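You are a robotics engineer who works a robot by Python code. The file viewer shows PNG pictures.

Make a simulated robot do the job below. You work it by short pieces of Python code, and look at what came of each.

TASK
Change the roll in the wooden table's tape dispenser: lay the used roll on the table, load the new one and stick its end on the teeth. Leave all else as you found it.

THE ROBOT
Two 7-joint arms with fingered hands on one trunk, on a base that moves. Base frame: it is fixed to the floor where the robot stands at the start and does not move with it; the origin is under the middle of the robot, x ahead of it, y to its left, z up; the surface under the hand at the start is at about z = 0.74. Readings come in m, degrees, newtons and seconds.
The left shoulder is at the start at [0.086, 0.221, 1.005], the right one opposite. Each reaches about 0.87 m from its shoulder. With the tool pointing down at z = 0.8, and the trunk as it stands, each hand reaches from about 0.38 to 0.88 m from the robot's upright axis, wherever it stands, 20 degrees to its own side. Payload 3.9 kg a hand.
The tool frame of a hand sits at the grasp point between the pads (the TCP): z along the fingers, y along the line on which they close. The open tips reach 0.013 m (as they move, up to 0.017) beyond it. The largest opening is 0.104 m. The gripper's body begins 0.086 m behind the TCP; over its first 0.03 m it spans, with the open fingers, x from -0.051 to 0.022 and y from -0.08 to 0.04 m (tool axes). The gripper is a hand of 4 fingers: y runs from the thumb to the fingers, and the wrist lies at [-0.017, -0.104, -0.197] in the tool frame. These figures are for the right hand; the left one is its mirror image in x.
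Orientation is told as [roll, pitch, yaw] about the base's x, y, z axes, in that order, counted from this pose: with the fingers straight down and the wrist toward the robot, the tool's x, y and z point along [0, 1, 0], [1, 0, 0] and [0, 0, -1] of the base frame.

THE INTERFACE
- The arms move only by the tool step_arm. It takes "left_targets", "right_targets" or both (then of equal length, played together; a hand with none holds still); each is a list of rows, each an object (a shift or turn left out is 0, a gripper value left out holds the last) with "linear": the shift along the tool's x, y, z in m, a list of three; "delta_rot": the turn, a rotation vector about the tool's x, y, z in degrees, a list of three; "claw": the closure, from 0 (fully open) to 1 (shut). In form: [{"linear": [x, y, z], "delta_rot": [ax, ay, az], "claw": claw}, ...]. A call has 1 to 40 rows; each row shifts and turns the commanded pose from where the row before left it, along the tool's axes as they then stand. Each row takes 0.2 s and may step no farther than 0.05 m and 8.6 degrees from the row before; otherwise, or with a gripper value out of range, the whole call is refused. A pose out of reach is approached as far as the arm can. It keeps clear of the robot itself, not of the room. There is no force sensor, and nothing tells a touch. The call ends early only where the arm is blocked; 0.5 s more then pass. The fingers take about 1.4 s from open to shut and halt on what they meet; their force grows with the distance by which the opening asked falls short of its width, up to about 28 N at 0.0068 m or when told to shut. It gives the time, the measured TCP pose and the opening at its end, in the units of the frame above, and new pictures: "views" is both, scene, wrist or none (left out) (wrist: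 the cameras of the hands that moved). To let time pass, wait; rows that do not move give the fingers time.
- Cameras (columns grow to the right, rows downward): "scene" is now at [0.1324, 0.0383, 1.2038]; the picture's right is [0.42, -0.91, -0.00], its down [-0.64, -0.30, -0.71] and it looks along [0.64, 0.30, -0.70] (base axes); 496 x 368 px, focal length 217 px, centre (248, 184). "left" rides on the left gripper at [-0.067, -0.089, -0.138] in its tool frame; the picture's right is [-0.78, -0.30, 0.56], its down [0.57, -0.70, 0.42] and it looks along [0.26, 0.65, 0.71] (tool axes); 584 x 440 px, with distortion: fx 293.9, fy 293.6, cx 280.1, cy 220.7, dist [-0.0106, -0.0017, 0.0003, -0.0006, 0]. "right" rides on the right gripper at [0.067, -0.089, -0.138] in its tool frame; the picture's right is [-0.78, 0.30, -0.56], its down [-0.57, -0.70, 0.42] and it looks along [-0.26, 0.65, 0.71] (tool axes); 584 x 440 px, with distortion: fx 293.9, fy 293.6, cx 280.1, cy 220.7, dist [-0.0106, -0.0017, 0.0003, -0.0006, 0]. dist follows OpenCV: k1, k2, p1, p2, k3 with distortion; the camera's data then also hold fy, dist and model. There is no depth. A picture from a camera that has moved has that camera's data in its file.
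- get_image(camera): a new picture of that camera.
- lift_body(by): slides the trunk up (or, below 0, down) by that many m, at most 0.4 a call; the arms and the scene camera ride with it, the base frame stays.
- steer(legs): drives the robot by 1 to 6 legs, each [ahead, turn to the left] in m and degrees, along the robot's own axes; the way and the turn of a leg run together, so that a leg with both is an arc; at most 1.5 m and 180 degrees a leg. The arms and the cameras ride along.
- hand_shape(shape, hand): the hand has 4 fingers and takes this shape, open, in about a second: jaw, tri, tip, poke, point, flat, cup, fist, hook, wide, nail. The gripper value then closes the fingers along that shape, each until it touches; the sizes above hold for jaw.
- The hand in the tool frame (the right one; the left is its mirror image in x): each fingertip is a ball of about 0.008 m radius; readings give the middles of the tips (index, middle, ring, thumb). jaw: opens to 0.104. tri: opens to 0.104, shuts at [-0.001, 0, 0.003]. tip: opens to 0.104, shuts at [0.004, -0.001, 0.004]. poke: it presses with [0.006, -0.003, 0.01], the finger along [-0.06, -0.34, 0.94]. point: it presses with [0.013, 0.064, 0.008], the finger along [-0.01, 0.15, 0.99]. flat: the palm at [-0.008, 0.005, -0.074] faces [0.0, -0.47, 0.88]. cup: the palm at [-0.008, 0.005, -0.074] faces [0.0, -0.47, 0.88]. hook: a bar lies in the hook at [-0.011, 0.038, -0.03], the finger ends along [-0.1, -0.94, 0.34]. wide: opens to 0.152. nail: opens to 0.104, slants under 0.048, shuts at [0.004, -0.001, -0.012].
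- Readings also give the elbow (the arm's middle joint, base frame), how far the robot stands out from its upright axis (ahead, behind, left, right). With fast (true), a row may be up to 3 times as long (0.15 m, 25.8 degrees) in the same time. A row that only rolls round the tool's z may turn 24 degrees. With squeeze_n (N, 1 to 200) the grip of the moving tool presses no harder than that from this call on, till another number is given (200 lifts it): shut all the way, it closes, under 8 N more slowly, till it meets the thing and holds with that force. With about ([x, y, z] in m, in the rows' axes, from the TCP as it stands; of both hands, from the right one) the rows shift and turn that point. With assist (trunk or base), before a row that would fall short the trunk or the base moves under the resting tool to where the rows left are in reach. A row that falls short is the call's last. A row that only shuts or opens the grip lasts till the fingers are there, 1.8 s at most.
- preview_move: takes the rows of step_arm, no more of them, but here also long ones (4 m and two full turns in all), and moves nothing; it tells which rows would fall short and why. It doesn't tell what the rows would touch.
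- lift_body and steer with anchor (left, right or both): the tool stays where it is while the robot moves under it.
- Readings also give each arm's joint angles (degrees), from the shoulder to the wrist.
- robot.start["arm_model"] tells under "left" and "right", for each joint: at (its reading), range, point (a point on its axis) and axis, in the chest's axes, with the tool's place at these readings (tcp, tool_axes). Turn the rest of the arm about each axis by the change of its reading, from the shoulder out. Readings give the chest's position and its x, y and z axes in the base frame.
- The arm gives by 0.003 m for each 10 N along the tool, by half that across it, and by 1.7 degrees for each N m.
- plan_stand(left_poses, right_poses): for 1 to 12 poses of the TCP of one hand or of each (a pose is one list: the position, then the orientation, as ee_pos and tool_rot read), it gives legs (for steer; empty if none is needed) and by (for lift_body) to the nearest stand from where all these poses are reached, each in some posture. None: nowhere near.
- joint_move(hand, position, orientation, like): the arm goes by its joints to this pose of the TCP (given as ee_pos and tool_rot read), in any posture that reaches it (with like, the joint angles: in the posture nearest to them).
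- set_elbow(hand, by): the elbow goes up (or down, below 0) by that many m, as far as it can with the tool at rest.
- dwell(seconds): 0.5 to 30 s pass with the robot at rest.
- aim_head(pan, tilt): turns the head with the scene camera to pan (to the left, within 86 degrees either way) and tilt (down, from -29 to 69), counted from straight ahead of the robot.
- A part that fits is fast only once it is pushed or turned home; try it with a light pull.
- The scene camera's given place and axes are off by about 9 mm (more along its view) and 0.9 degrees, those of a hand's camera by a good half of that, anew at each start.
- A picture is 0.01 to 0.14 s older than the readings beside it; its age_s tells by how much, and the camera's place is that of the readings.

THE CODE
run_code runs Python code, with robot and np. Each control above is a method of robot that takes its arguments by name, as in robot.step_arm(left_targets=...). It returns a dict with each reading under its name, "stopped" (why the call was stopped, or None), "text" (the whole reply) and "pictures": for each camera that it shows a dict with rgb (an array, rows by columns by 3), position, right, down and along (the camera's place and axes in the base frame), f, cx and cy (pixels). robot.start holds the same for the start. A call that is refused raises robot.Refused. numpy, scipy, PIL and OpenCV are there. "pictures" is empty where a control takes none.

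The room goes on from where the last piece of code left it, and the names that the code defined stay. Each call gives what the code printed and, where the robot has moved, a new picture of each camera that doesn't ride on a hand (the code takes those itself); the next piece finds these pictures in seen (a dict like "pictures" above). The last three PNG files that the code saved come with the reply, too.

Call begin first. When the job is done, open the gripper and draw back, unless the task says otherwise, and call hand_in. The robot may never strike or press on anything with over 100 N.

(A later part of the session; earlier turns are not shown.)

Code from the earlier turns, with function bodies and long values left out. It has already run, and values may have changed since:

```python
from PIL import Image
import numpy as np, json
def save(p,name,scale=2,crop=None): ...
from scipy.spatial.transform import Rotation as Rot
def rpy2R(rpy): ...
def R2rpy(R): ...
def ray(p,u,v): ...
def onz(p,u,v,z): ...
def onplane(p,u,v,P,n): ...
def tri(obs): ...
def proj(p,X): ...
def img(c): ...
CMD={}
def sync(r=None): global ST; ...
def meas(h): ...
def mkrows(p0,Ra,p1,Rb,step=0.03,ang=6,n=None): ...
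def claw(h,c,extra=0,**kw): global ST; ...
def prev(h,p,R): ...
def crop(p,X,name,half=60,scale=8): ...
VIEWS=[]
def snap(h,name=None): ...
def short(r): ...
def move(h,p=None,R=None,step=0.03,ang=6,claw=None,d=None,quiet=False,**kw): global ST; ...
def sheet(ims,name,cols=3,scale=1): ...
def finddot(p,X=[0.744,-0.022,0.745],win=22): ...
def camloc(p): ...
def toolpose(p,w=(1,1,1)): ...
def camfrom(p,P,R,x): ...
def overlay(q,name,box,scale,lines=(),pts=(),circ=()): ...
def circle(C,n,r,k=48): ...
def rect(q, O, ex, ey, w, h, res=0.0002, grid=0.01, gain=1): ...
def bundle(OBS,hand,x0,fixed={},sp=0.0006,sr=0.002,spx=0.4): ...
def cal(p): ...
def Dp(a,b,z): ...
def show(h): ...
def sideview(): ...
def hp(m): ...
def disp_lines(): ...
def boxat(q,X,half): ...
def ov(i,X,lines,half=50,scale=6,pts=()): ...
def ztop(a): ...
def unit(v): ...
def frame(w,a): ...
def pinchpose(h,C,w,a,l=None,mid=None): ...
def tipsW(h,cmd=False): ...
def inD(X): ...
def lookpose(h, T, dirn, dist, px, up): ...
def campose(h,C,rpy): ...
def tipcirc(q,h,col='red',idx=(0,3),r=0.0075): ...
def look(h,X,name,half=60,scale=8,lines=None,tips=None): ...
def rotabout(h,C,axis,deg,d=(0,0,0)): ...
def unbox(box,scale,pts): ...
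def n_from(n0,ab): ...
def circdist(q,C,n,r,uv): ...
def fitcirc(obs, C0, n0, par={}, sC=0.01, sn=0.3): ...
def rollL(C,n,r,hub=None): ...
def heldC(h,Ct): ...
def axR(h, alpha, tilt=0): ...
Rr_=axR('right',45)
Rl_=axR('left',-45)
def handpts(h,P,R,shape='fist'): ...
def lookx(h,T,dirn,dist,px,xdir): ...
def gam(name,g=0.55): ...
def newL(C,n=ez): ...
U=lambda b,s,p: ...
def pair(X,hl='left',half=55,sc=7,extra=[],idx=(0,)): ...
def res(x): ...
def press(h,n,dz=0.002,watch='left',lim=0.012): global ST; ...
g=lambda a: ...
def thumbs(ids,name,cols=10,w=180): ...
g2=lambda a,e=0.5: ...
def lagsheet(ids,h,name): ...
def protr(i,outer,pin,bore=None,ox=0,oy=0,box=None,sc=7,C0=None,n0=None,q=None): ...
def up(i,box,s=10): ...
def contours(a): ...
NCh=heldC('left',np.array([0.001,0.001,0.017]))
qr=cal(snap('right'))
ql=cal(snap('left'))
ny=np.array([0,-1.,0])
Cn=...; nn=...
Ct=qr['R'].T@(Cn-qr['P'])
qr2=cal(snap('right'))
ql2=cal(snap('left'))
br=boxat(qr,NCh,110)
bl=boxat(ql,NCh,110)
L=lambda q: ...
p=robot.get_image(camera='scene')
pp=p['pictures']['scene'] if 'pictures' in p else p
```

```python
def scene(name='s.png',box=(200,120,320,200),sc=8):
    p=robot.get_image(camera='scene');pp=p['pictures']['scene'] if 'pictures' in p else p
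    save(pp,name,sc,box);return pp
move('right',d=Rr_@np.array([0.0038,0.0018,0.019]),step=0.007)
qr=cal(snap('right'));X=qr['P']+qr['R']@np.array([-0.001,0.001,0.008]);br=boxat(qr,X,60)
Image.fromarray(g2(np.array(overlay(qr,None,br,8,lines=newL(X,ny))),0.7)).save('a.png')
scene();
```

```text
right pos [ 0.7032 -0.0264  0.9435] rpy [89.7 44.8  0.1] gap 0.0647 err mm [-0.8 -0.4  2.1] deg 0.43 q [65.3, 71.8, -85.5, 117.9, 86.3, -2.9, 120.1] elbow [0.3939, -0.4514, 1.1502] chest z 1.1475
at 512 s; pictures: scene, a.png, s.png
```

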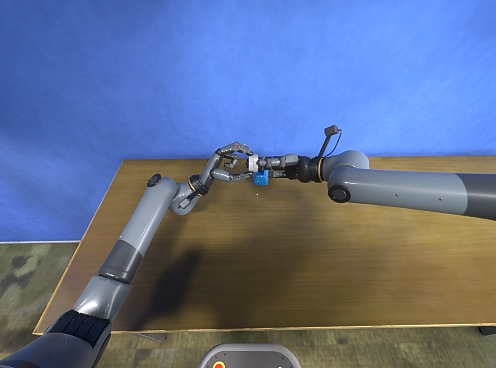

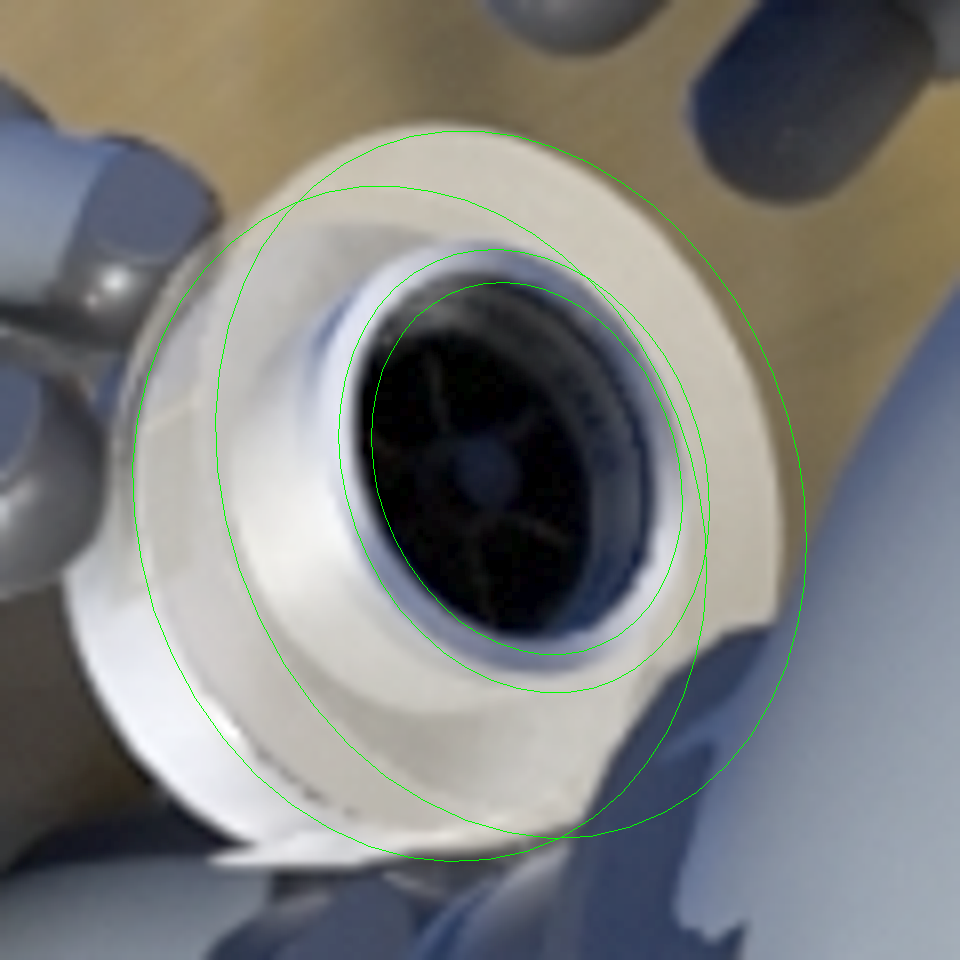

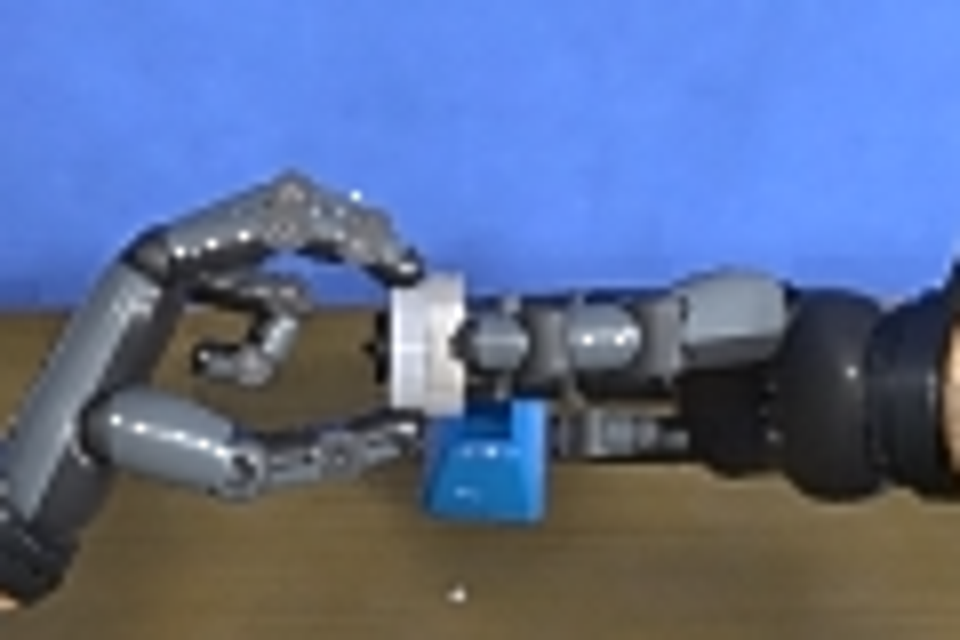

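```python
Cn,nn,_=fitcirc([(qr,unbox(br,8,[(440,122),(340,150),(265,210),(783,540),(770,420),(720,305),(640,205),(540,140)]),0.006,0.0242),
 (qr,unbox(br,8,[(480,272),(400,305),(360,380),(360,470),(395,555),(460,620),(530,638),(600,615),(645,555),(657,470),(630,375),(570,305)]),0.006,0.0128)],X,ny,sC=0.005,sn=0.03)
Ct=qr['R'].T@(Cn-qr['P']);print('in right tool',Ct,qr['R'].T@nn)
print(robot.start['arm_model']['right'])
```

```text
C [ 0.7048 -0.0151  0.9403] n [-0.007  -0.9999 -0.0071] {} rms px 0.15 sd mm [0.1 0.7 0.6] deg [0.7 0.7]
in right tool [-0.0004  0.0025  0.0106] [-0.0144 -0.0013 -0.9999]
{'at': [49.15, 76.38, -16.79, 124.2, -106.92, 94.66, -129.31], 'range': [[-66.0, 170.0], [-23.0, 147.0], [-147.0, 147.0], [2.0, 144.0], [-164.0, 164.0], [-115.0, 115.0], [-172.0, 172.0]], 'point': [[0.0698, -0.1535, 0.0001], [0.0854, -0.2209, 0.0069], [0.119, -0.3007, 0.0011], [0.2217, -0.4777, 0.0024], [0.2945, -0.4111, 0.0576], [0.362, -0.1934, 0.1321], [0.3951, -0.1933, 0.0882]], 'axis': [[0.0, -0.9553, 0.2955], [-0.654, -0.2235, -0.7227], [0.3875, -0.9195, -0.0662], [-0.4331, -0.245, 0.8674], [0.4553, 0.7711, 0.4451], [-0.6181, 0.6336, -0.4653], [0.6017, 0.0004, -0.7988]], 'slides': [False, False, False, False, False, False, False], 'tcp': [0.4664, -0.1765, -0.0645], 'tool_axes': [[-0.0002, 1.0, 0.0004], [1.0, 0.0002, -0.0002], [-0.0002, 0.0004, -1.0]]}
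at 512 s; pictures: none, as the robot has not moved
```

```python
move('right',d=Rr_@np.array([0.0006,0.0017,0.0066]),step=0.004)
claw('right',0.49,extra=2,squeeze_n=8)
claw('right',1.0,extra=3,squeeze_n=8)
show('left');show('right')
qr=cal(snap('right'));X=qr['P']+qr['R']@np.array([-0.001,0.001,0.004]);br=boxat(qr,X,60)
Image.fromarray(g2(np.array(overlay(qr,None,br,8,lines=newL(X,ny))),0.7)).save('a.png')
scene();
```

```text
right pos [ 0.7045 -0.0178  0.9421] rpy [89.7 44.9 -0.1] gap 0.0647 err mm [-1.1  1.6  1.5] deg 0.26 q [60.3, 70.0, -80.6, 117.1, 77.5, -5.3, 126.4] elbow [0.3914, -0.4516, 1.1313] chest z 1.1476 
right gap 0.0531 tips [[0.0101, 0.0341, 0.0037], [-0.0114, 0.0354, 0.0039], [-0.0297, -0.0071, -0.0539], [0.0001, -0.0355, 0.003]] None
right gap 0.0419 tips [[0.0089, 0.0287, 0.0036], [-0.012, 0.0279, 0.0043], [-0.0301, -0.0061, -0.0612], [-0.0002, -0.0321, 0.0025]] None
left pos [0.7016 0.0066 0.9419] rpy [-90.  -44.9   0. ] gap 0.0372 err mm [2.5 1.8 2.1] deg 0.1 q [14.4, 18.8, -10.9, 88.6, 137.6, -48.2, -49.9] elbow [0.3032, 0.3032, 0.8858] chest z 1.1476 
right pos [ 0.7046 -0.0178  0.9422] rpy [89.6 44.9 -0.1] gap 0.0419 err mm [-1.   1.6  1.6] deg 0.35 q [60.3, 70.0, -80.6, 117.1, 77.5, -5.2, 126.4] elbow [0.3914, -0.4516, 1.1313] chest z 1.1476
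at 516 s; pictures: scene, a.png, s.png
```

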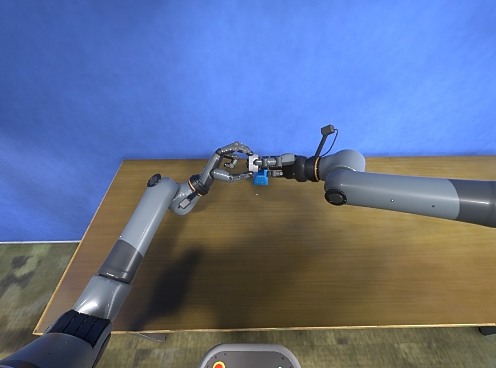

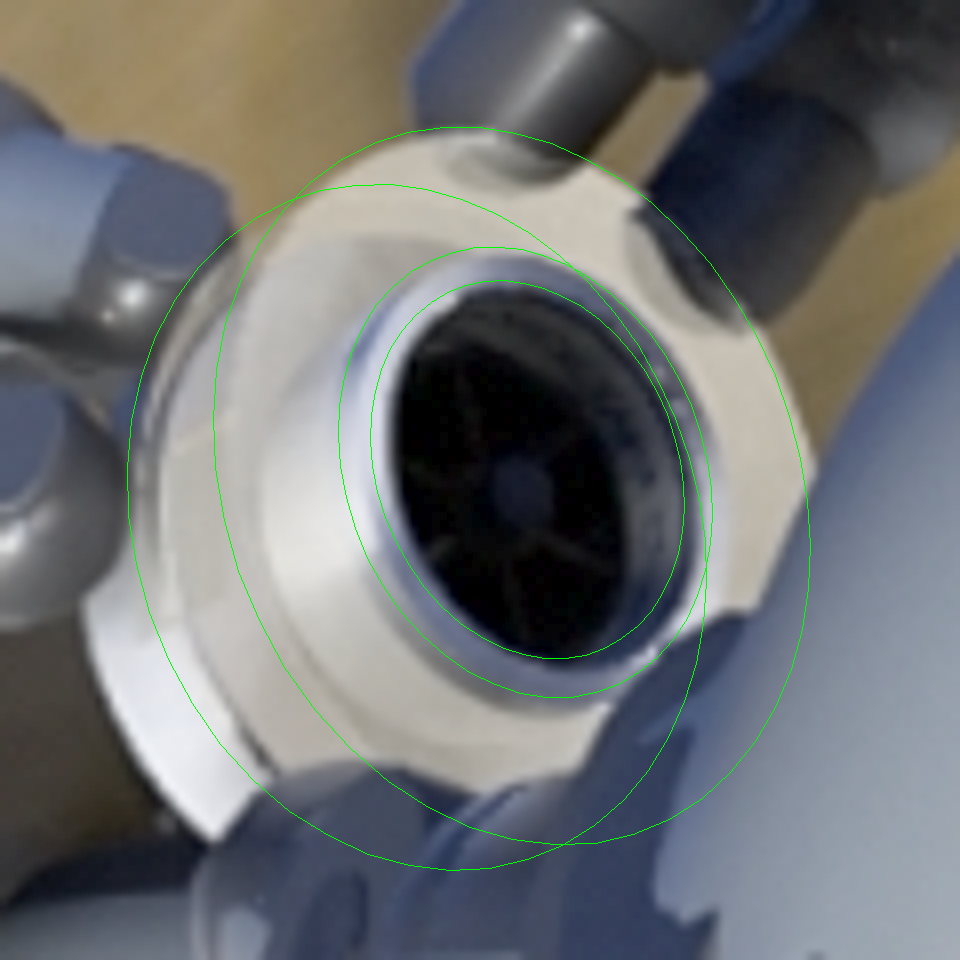

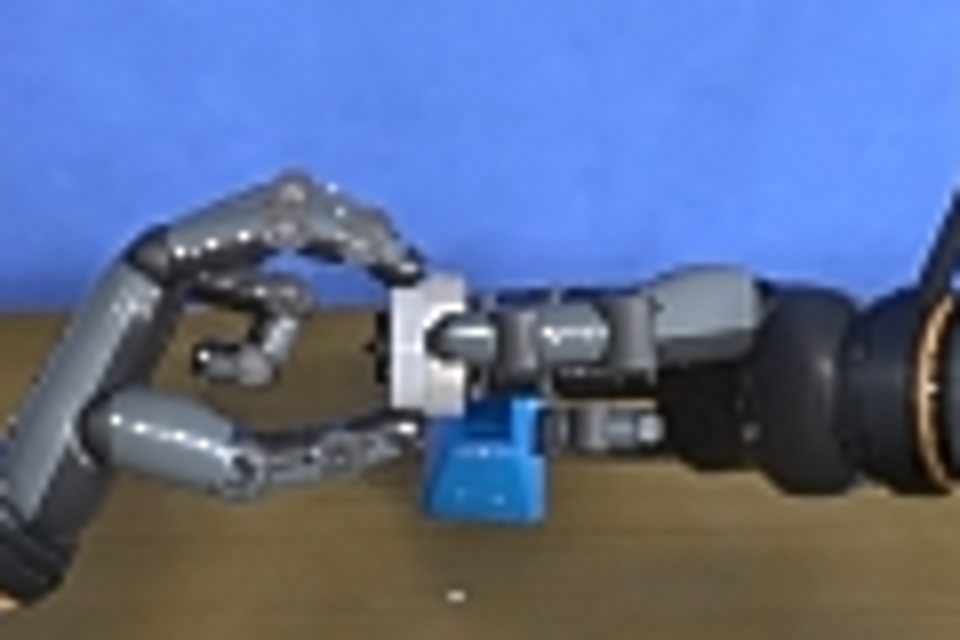

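```python
claw('left',0.42,extra=3)
scene('b.png');
move('left',d=[0,0.05,0],step=0.012)
claw('right',1.0,extra=2,squeeze_n=14)
qr=cal(snap('right'));ql=cal(snap('left'));X=qr['P']+qr['R']@np.array([-0.001,0.001,0.004])
sheet([g2(np.array(overlay(qr,None,boxat(qr,X,60),7,lines=newL(X,ny))),0.7),g2(np.array(overlay(ql,None,boxat(ql,X,60),7)),0.7)],'a.png',2)
scene();
```

```text
left gap 0.0603 tips [[-0.0099, 0.038, 0.0036], [0.0107, 0.0387, 0.0047], [0.03, -0.0072, -0.0541], [0.0012, -0.0387, 0.003]] None
left pos [0.6985 0.0571 0.9427] rpy [-90.2 -44.8   0. ] gap 0.0603 err mm [-0.6  2.3  2.9] deg 0.28 q [12.6, 22.0, -6.5, 88.5, 138.9, -52.9, -47.7] elbow [0.2968, 0.3243, 0.8916] chest z 1.1476 
right gap 0.0395 tips [[0.0089, 0.0272, 0.0039], [-0.012, 0.0279, 0.0043], [-0.0301, -0.0041, -0.0643], [-0.0002, -0.0302, 0.0021]] None
at 520 s; pictures: scene, b.png, a.png, s.png
```

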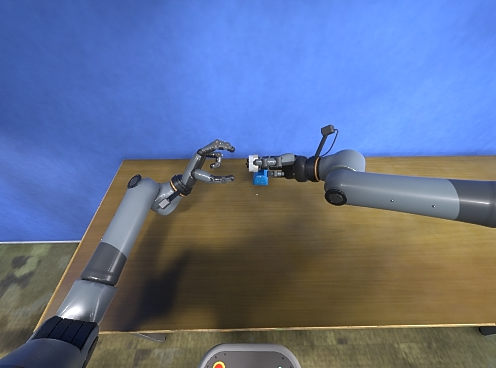

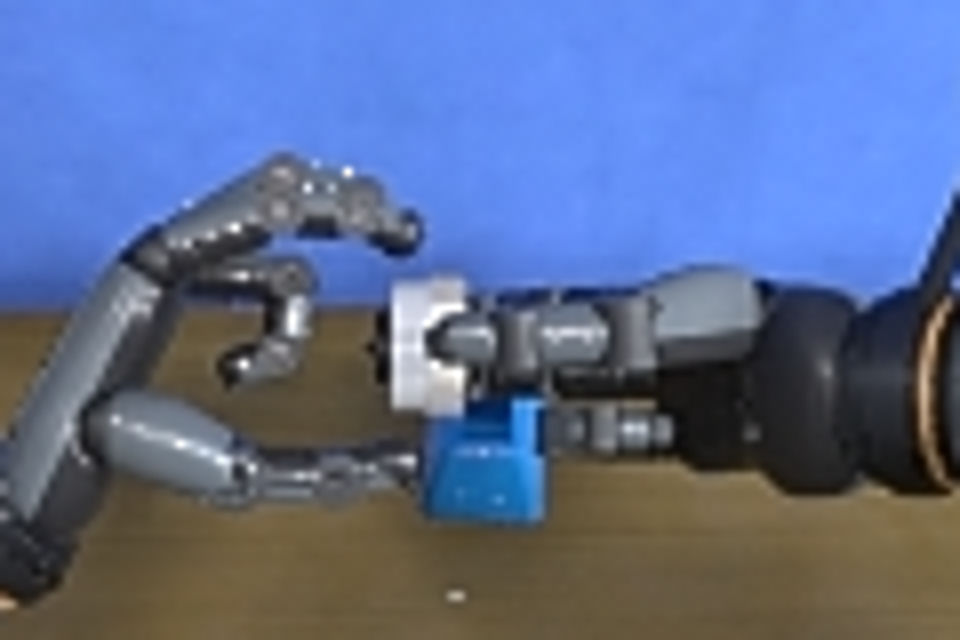

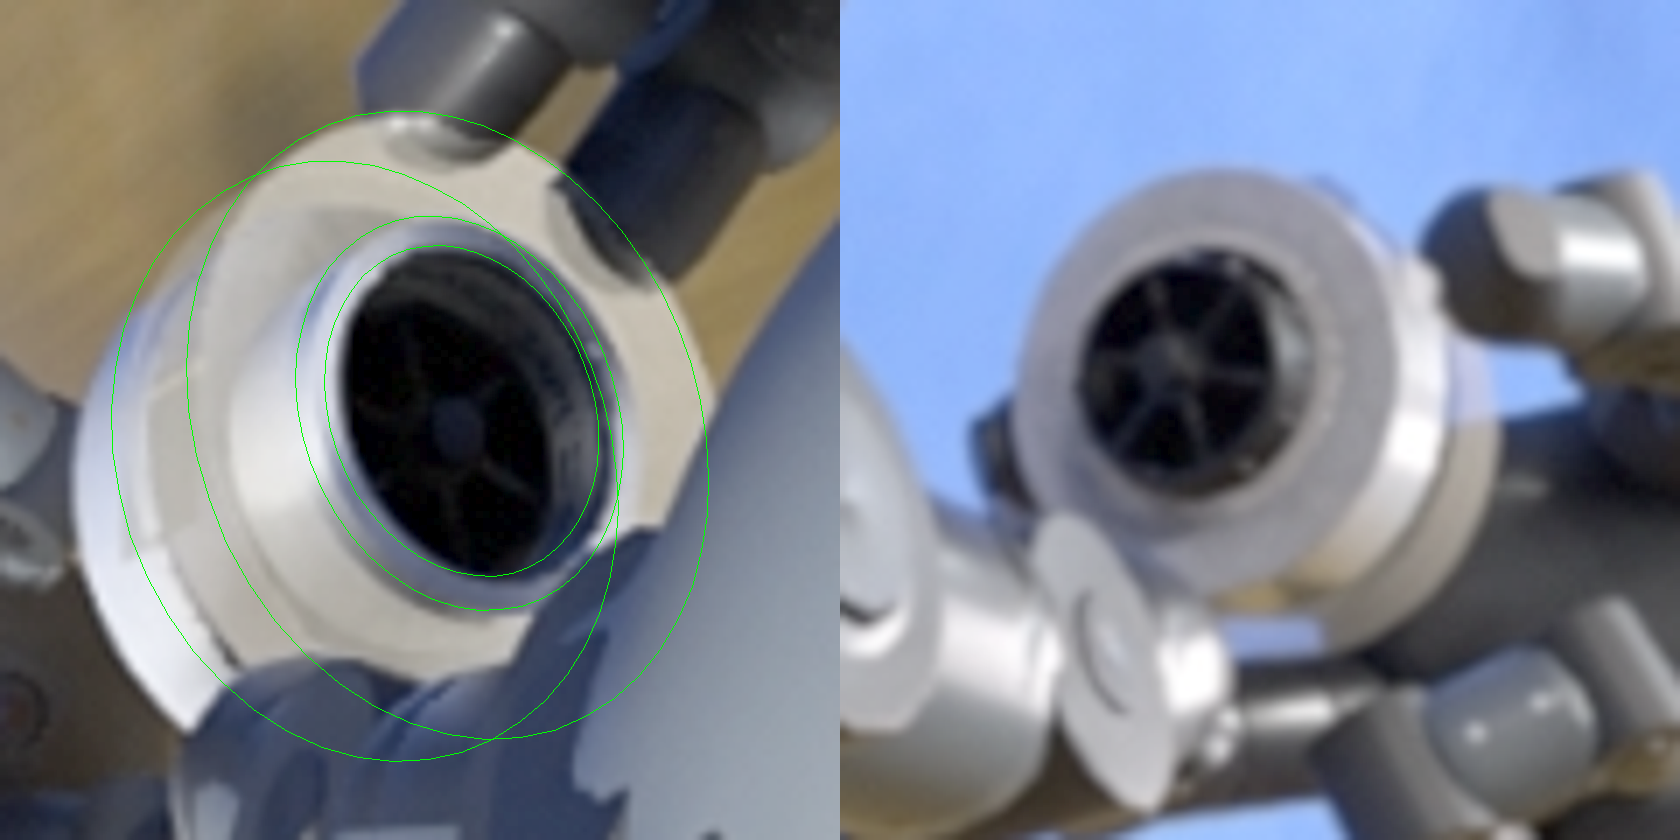

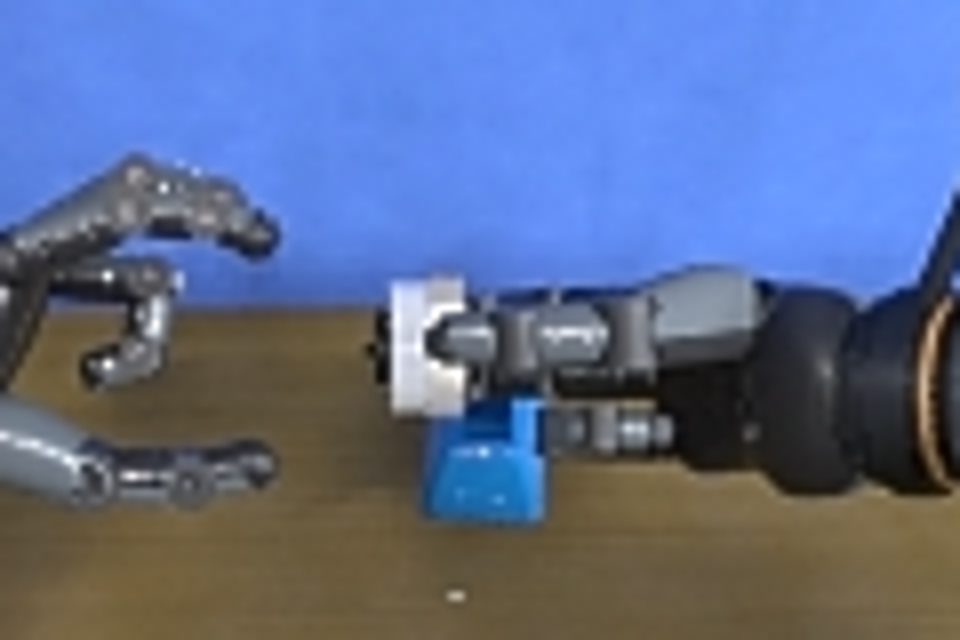

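```python
move('left',d=[0,0.02,0],quiet=True)
claw('left',0.0,extra=2,squeeze_n=200)
ST=robot.hand_shape(shape='point',hand='left')
ST=robot.dwell(seconds=1.5);print(ST['left_fingertips'])
Cn,nn,_=fitcirc([(qr,unbox(boxat(qr,X,60),7,[(440,250),(375,278),(345,340),(345,420),(375,500),(430,558),(495,582),(555,565),(600,505),(610,430),(585,345),(525,278)]),0.006,0.0128),
  (qr,unbox(boxat(qr,X,60),7,[(400,115),(315,135),(260,185),(715,400),(680,310),(540,160)]),0.006,0.0242)],X,ny,sC=0.003,sn=0.03)
CtN=qr['R'].T@(Cn-qr['P']);print(CtN,qr['R'].T@nn)
PINw=Cn+np.array([0,0.012+0.0145,0])
Rf=axR('left',-15)@Rot.from_rotvec([0.15,-0.01,0]).as_matrix();print(Rf@np.array([0.01,0.15,0.99]))
tp=np.array(ST['left_fingertips'][0])
P=PINw+[0,0.035,0]-Rf@tp
r=prev('left',P,Rf)
```

```text
left gap 0.0943 tips [[-0.0122, 0.0595, 0.0028], [0.0104, 0.0587, 0.0046], [0.03, -0.0072, -0.0541], [0.0003, -0.0594, 0.0014]] None
[[-0.0121, 0.0595, 0.0034], [0.0111, -0.0063, -0.0557], [0.0295, -0.0104, -0.0625], [-0.0199, 0.03, -0.0259]]
C [ 0.7042 -0.016   0.9399] n [ 0.0181 -0.9997 -0.0161] {} rms px 0.29 sd mm [0.2 0.7 0.6] deg [0.9 0.8]
[-0.0015  0.0005  0.0027] [-0.0029  0.0246 -0.9997]
[ 0.0004 -1.0013  0.0001]
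every row is in reach
left fingertips at the last pose, as now bent (base frame): [[0.706, 0.048, 0.943], [0.658, 0.116, 0.905], [0.661, 0.122, 0.887], [0.681, 0.081, 0.943]]
at 529 s; pictures: scene
```

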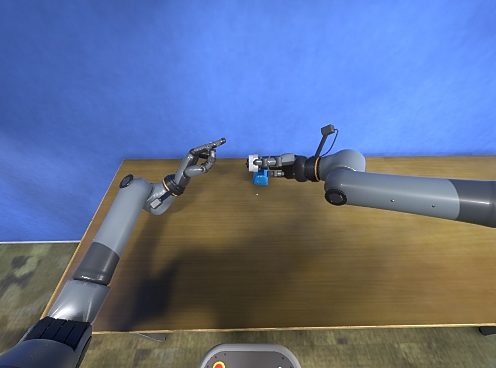

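```python
move('left',P,Rf,step=0.015,ang=4)
print(ST['left_fingertips'],tipsW('left')[0],PINw)
def three(X,half=55,sc=7,name='a.png',lines=[],tips=('left',(0,))):
    global ql,qr
    ql=cal(snap('left'));qr=cal(snap('right'));out=[]
    for q in(ql,qr):
        L=list(lines)+(tipcirc(q,tips[0],'yellow',tips[1]) if tips else [])
        out.append(g2(np.array(overlay(q,None,boxat(q,X,half),sc,lines=L)),0.7))
    sheet(out,name,2)
axl=[([PINw-[0,0.02,0],PINw+[0,0.04,0]],'red')]
three(PINw+[0,0.01,0],half=65,sc=7,lines=axl);scene();
```

```text
left pos [0.6546 0.0605 0.9154] rpy [-88.1 -14.5  -8.8] gap 0.0 err mm [3.6 2.8 2.3] deg 0.43 q [8.1, 42.3, -19.4, 103.3, 139.1, -36.4, -15.4] elbow [0.2694, 0.4069, 0.9334] chest z 1.1492 
[[-0.0121, 0.0595, 0.0034], [0.0111, -0.0063, -0.0557], [0.0295, -0.0104, -0.0625], [-0.0199, 0.03, -0.0259]] [0.708  0.0484 0.9419] [0.7042 0.0105 0.9399]
at 531 s; pictures: scene, a.png, s.png
```

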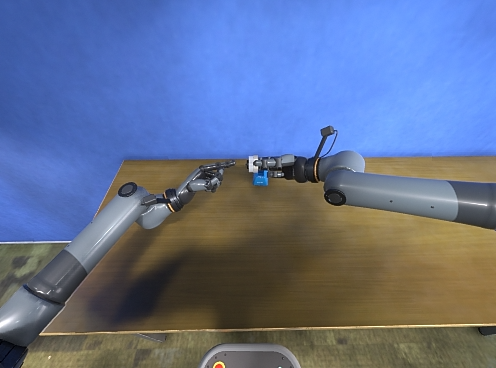

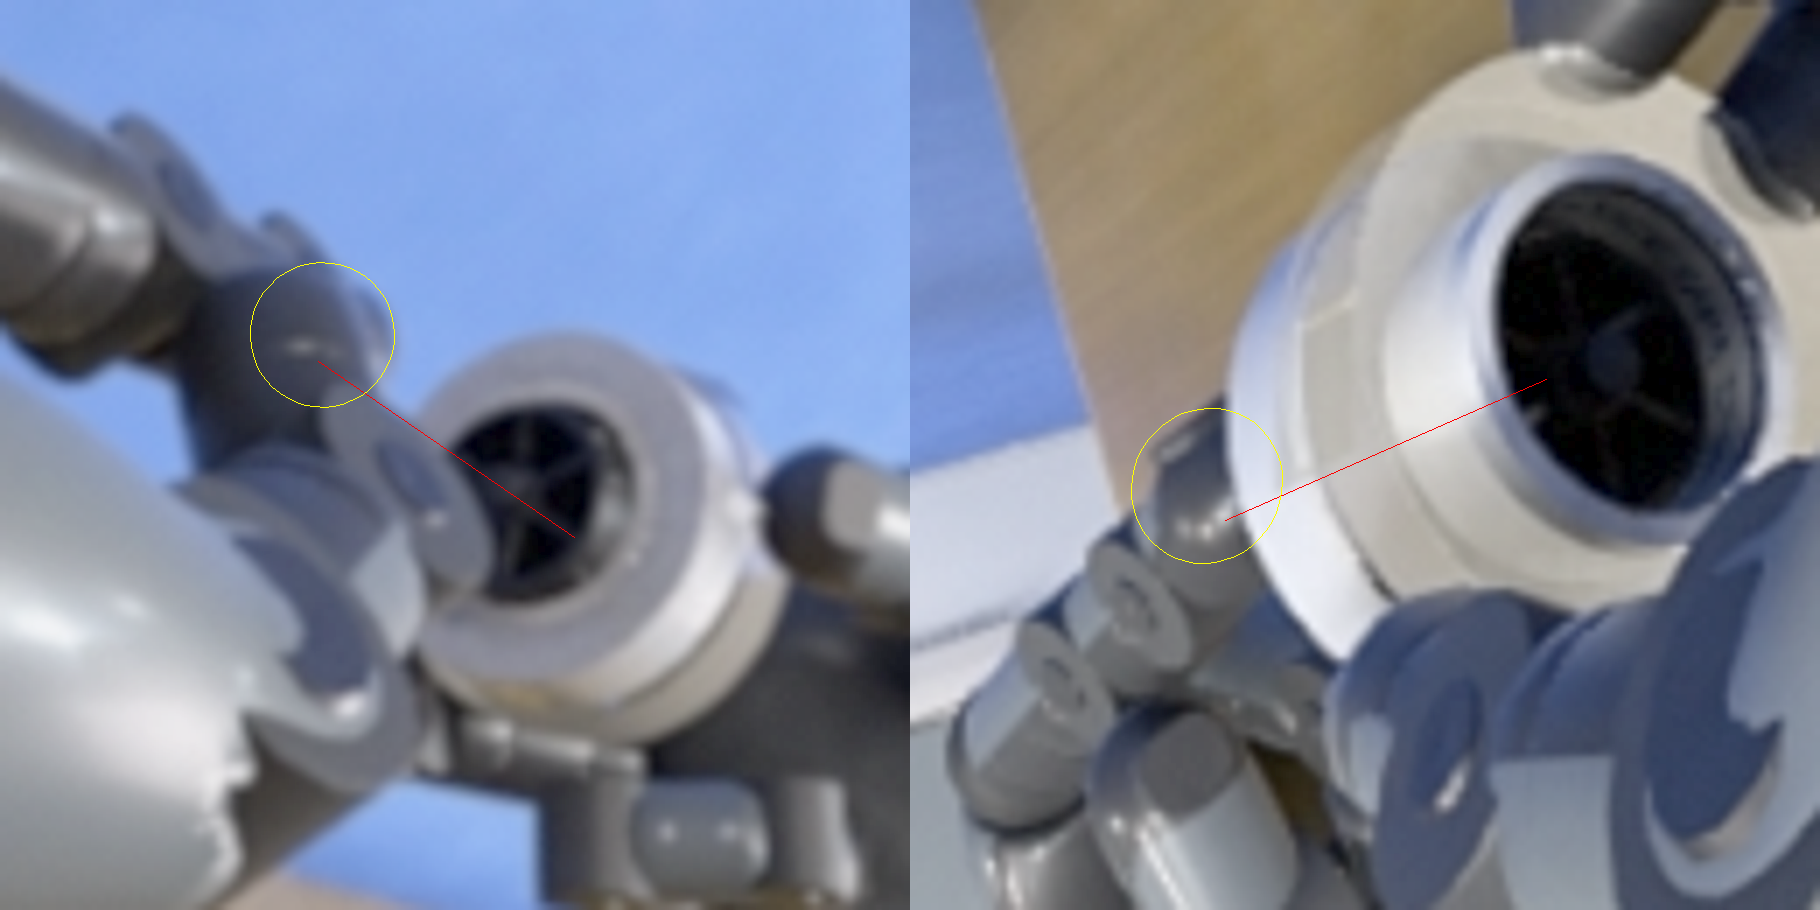

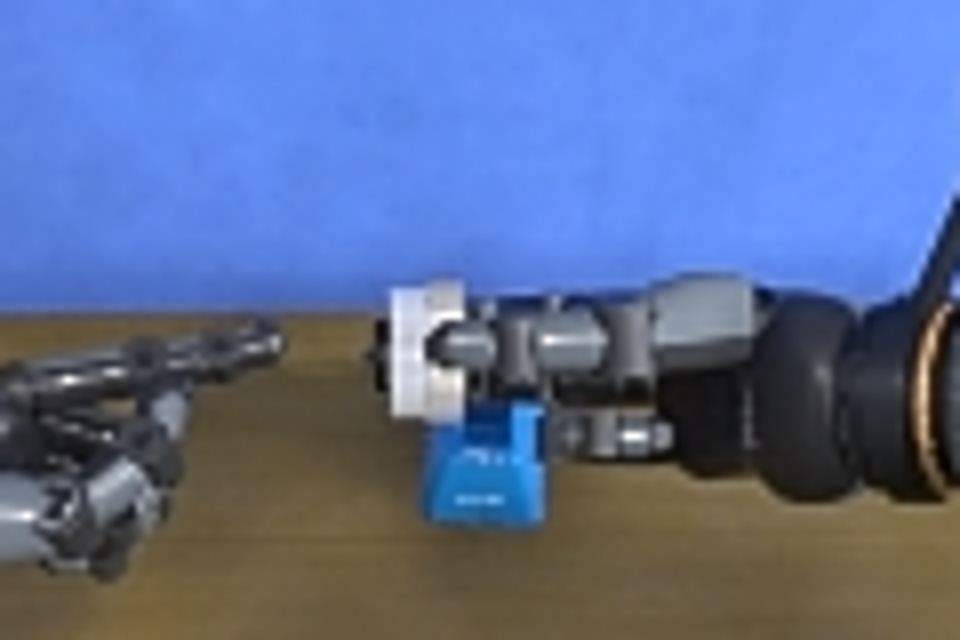

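```python
move('left',d=[-0.0038,-0.019,-0.002],step=0.007)
print(ST['left_fingertips'][0],tipsW('left')[0],PINw)
three(PINw+[0,0.005,0],half=55,sc=8,lines=axl);scene(box=(225,140,285,185),sc=16);
```

```text
left pos [0.6497 0.0404 0.9122] rpy [-88.1 -14.6  -8.6] gap 0.0 err mm [2.5 1.7 1.1] deg 0.47 q [8.6, 41.2, -21.4, 104.4, 137.6, -34.0, -15.2] elbow [0.2722, 0.4037, 0.9328] chest z 1.1492 
[-0.0121, 0.0595, 0.0034] [0.7031 0.0285 0.9388] [0.7042 0.0105 0.9399]
at 532 s; pictures: scene, a.png, s.png
```

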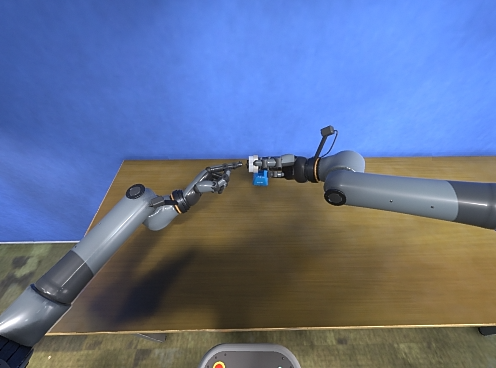

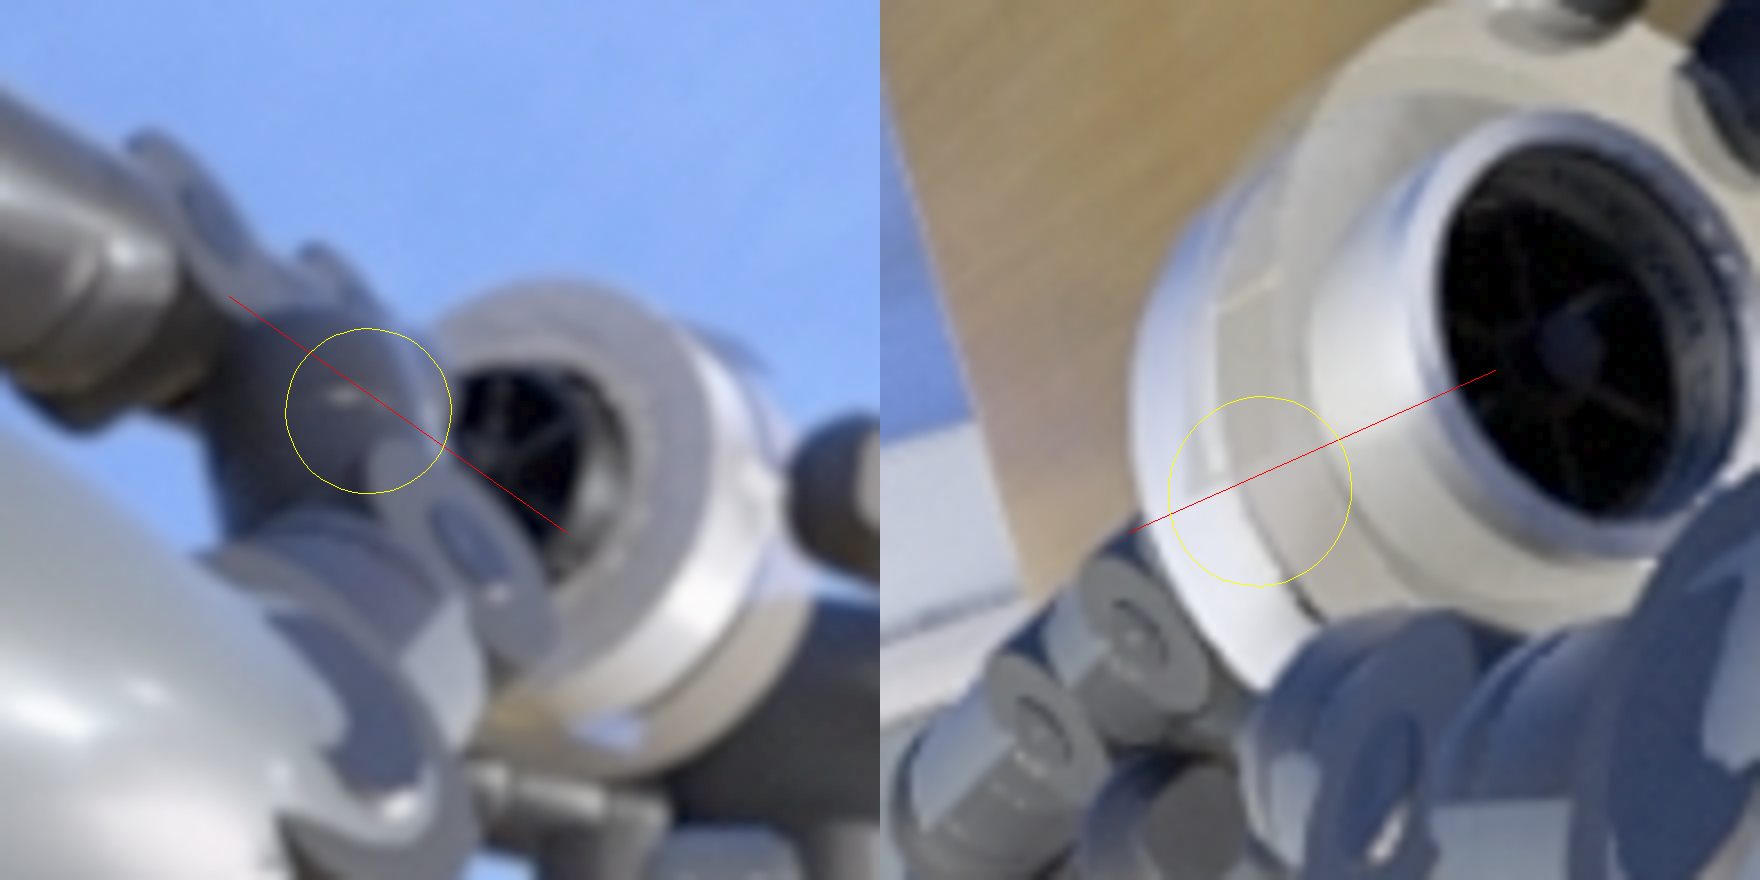

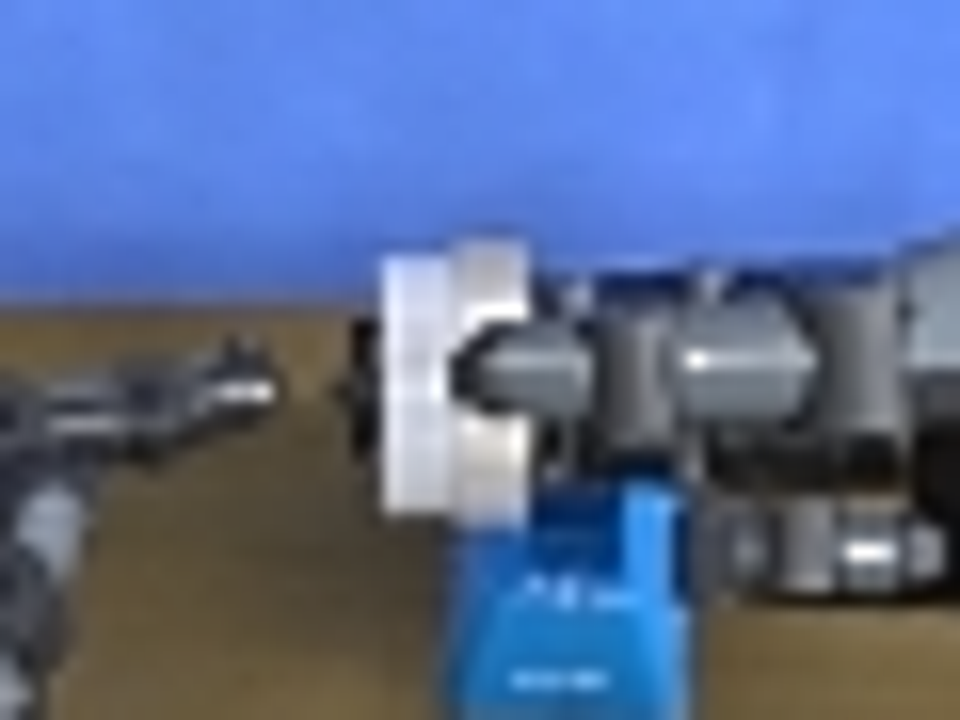

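```python
bl=boxat(ql,PINw+[0,0.005,0],55)
py=np.array([0,1.,0])
UL,nU,_=fitcirc([(ql,unbox(bl,8,[(450,318),(500,288),(560,278),(630,298),(685,350),(712,440),(700,530),(660,605),(600,665)]),0.006,0.0225),
 (ql,unbox(bl,8,[(470,375),(530,362),(590,380),(625,430),(630,480),(605,540),(560,585)]),0.006,0.0128)],PINw-[0,0.0145,0],py,sC=0.004,sn=0.02)
t=ql['P']+ql['R']@np.array(ST['left_fingertips'][0]);print('roll',UL,'tip',t,'tip-roll mm',(t-UL)*1000)
Image.fromarray(g2(np.array(overlay(ql,None,bl,9,lines=rollL(UL,nU,0.0225)+[(circle(UL+nU*0.006,nU,0.0128),'red'),([UL,UL+nU*0.04],'lime'),(circle(UL+nU*0.0145,nU,0.002),'lime'),(circle(t,t-ql['position'],0.007),'yellow')])),0.55)).save('a.png')
```

```text
C [ 0.7059 -0.0052  0.9407] n [-0.0073  0.9999 -0.0152] {} rms px 0.46 sd mm [1.8 2.6 0.3] deg [1.  1.3]
roll [ 0.7059 -0.0052  0.9407] tip [0.7028 0.0276 0.9402] tip-roll mm [-3.0417 32.8262 -0.5258]
at 532 s; pictures: a.png
```

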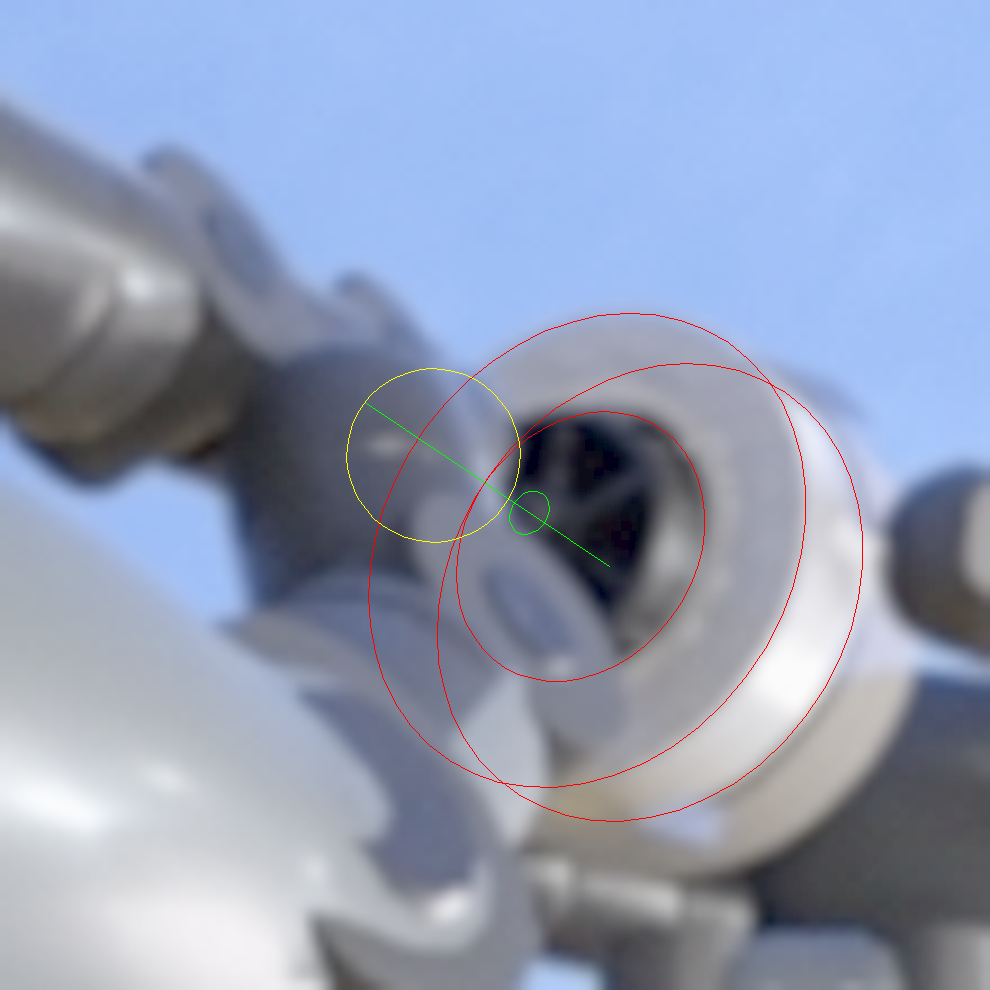

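```python
move('left',d=[0.0008,-0.006,0.0007],step=0.004,quiet=True)
ims=[];ims2=[]
Xh=Cn.copy()
def push(n,dy=0.002):
    for i in range(n):
        move('left',d=[0,-dy,0],quiet=True)
        el=meas('left')[0]-CMD['left'][0];er=meas('right')[0]-CMD['right'][0]
        print(i,'cmd y',round(CMD['left'][0][1],4),'lag L',np.round(el*1000,1),'lag R',np.round(er*1000,1),ST['left_fingertips'][0],ST['right_finger_gap'])
        q=cal(snap('right'));ims.append(g2(np.array(overlay(q,None,boxat(qr,Xh,55),4)),0.6))
        p=robot.get_image(camera='scene');pp=p['pictures']['scene'] if 'pictures' in p else p
        ims2.append(np.array(Image.fromarray(pp['rgb']).crop((232,146,272,182)).resize((440,396),Image.BICUBIC)))
push(4)
sheet(ims,'a.png',4);sheet(ims2,'b.png',4)
```

```text
0 cmd y 0.0307 lag L [2.4 0.9 3. ] lag R [-1.1  1.3  1.4] [-0.0121, 0.0595, 0.0034] 0.0393
1 cmd y 0.0287 lag L [3.  2.  2.1] lag R [-1.1  1.6  1.5] [-0.0129, 0.0626, -0.0011] 0.0393
2 cmd y 0.0267 lag L [2.7 1.6 2.9] lag R [-1.3  1.6  1.4] [-0.0137, 0.0629, 0.0] 0.0393
3 cmd y 0.0247 lag L [3.1 2.5 2.5] lag R [-1.3  1.3  1.4] [-0.0137, 0.0629, 0.0] 0.0393
at 536 s; pictures: scene, a.png, b.png
```

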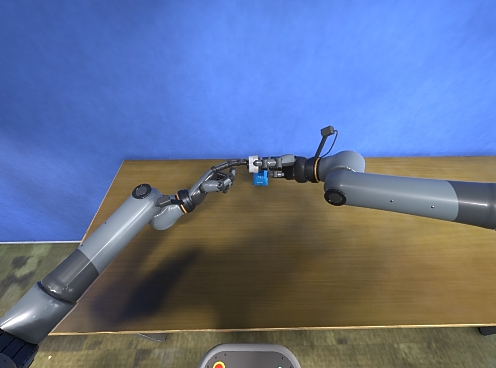

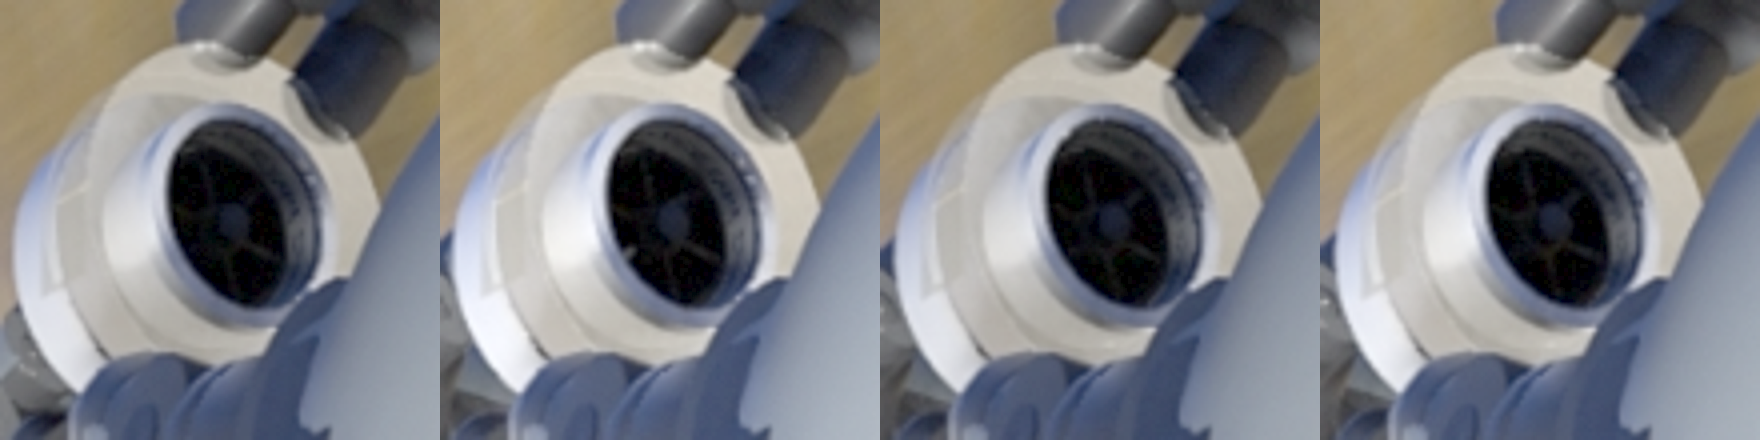

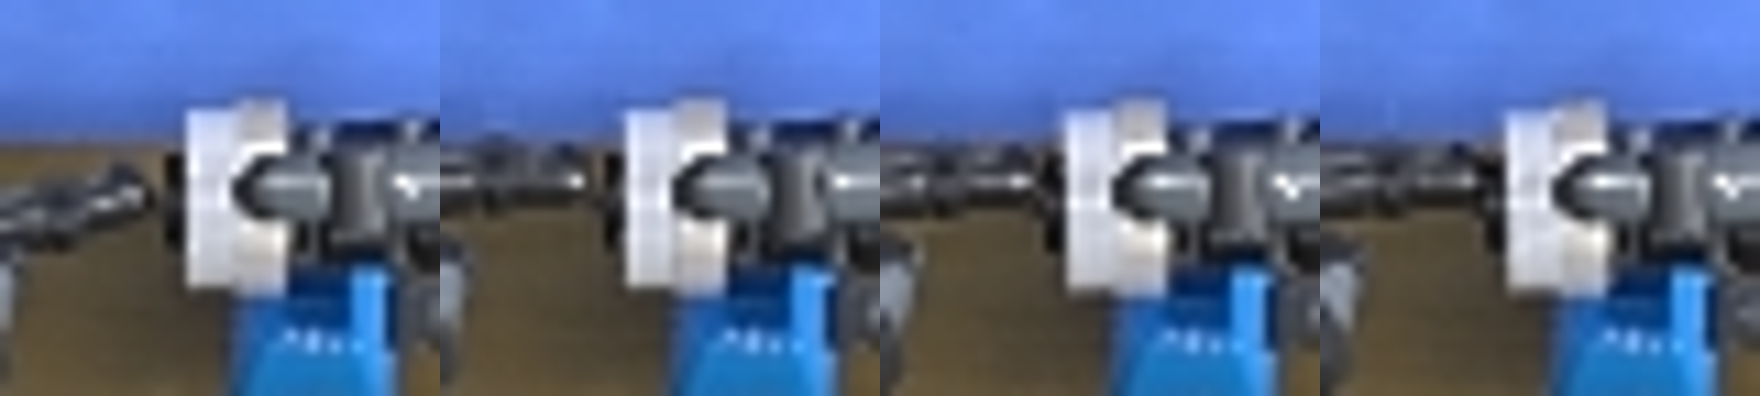

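```python
move('left',d=[0,0.007,0],quiet=True)
print(ST['left_fingertips'][0])
ST=robot.dwell(seconds=1);print(ST['left_fingertips'][0])
tp2=np.array(ST['left_fingertips'][0]);dd=Rf@(tp-tp2);dd[1]=0;print(dd)
move('left',d=dd);print(ST['left_fingertips'][0],tipsW('left')[0])
three(PINw+[0,0.005,0],half=55,sc=8,lines=axl);scene(box=(225,140,285,185),sc=16);
```

```text
[-0.0137, 0.0629, 0.0]
[-0.0137, 0.0629, 0.0]
[-0.0033  0.     -0.0025]
left pos [0.646  0.0335 0.9114] rpy [-88.1 -14.6  -8.7] gap 0.0 err mm [1.4 1.8 2.1] deg 0.4 q [8.7, 41.4, -22.4, 105.5, 137.6, -32.5, -15.2] elbow [0.2717, 0.4003, 0.9328] chest z 1.1472 
[-0.0137, 0.0629, 0.0] [0.7027 0.0244 0.9405]
at 538 s; pictures: scene, a.png, s.png
```

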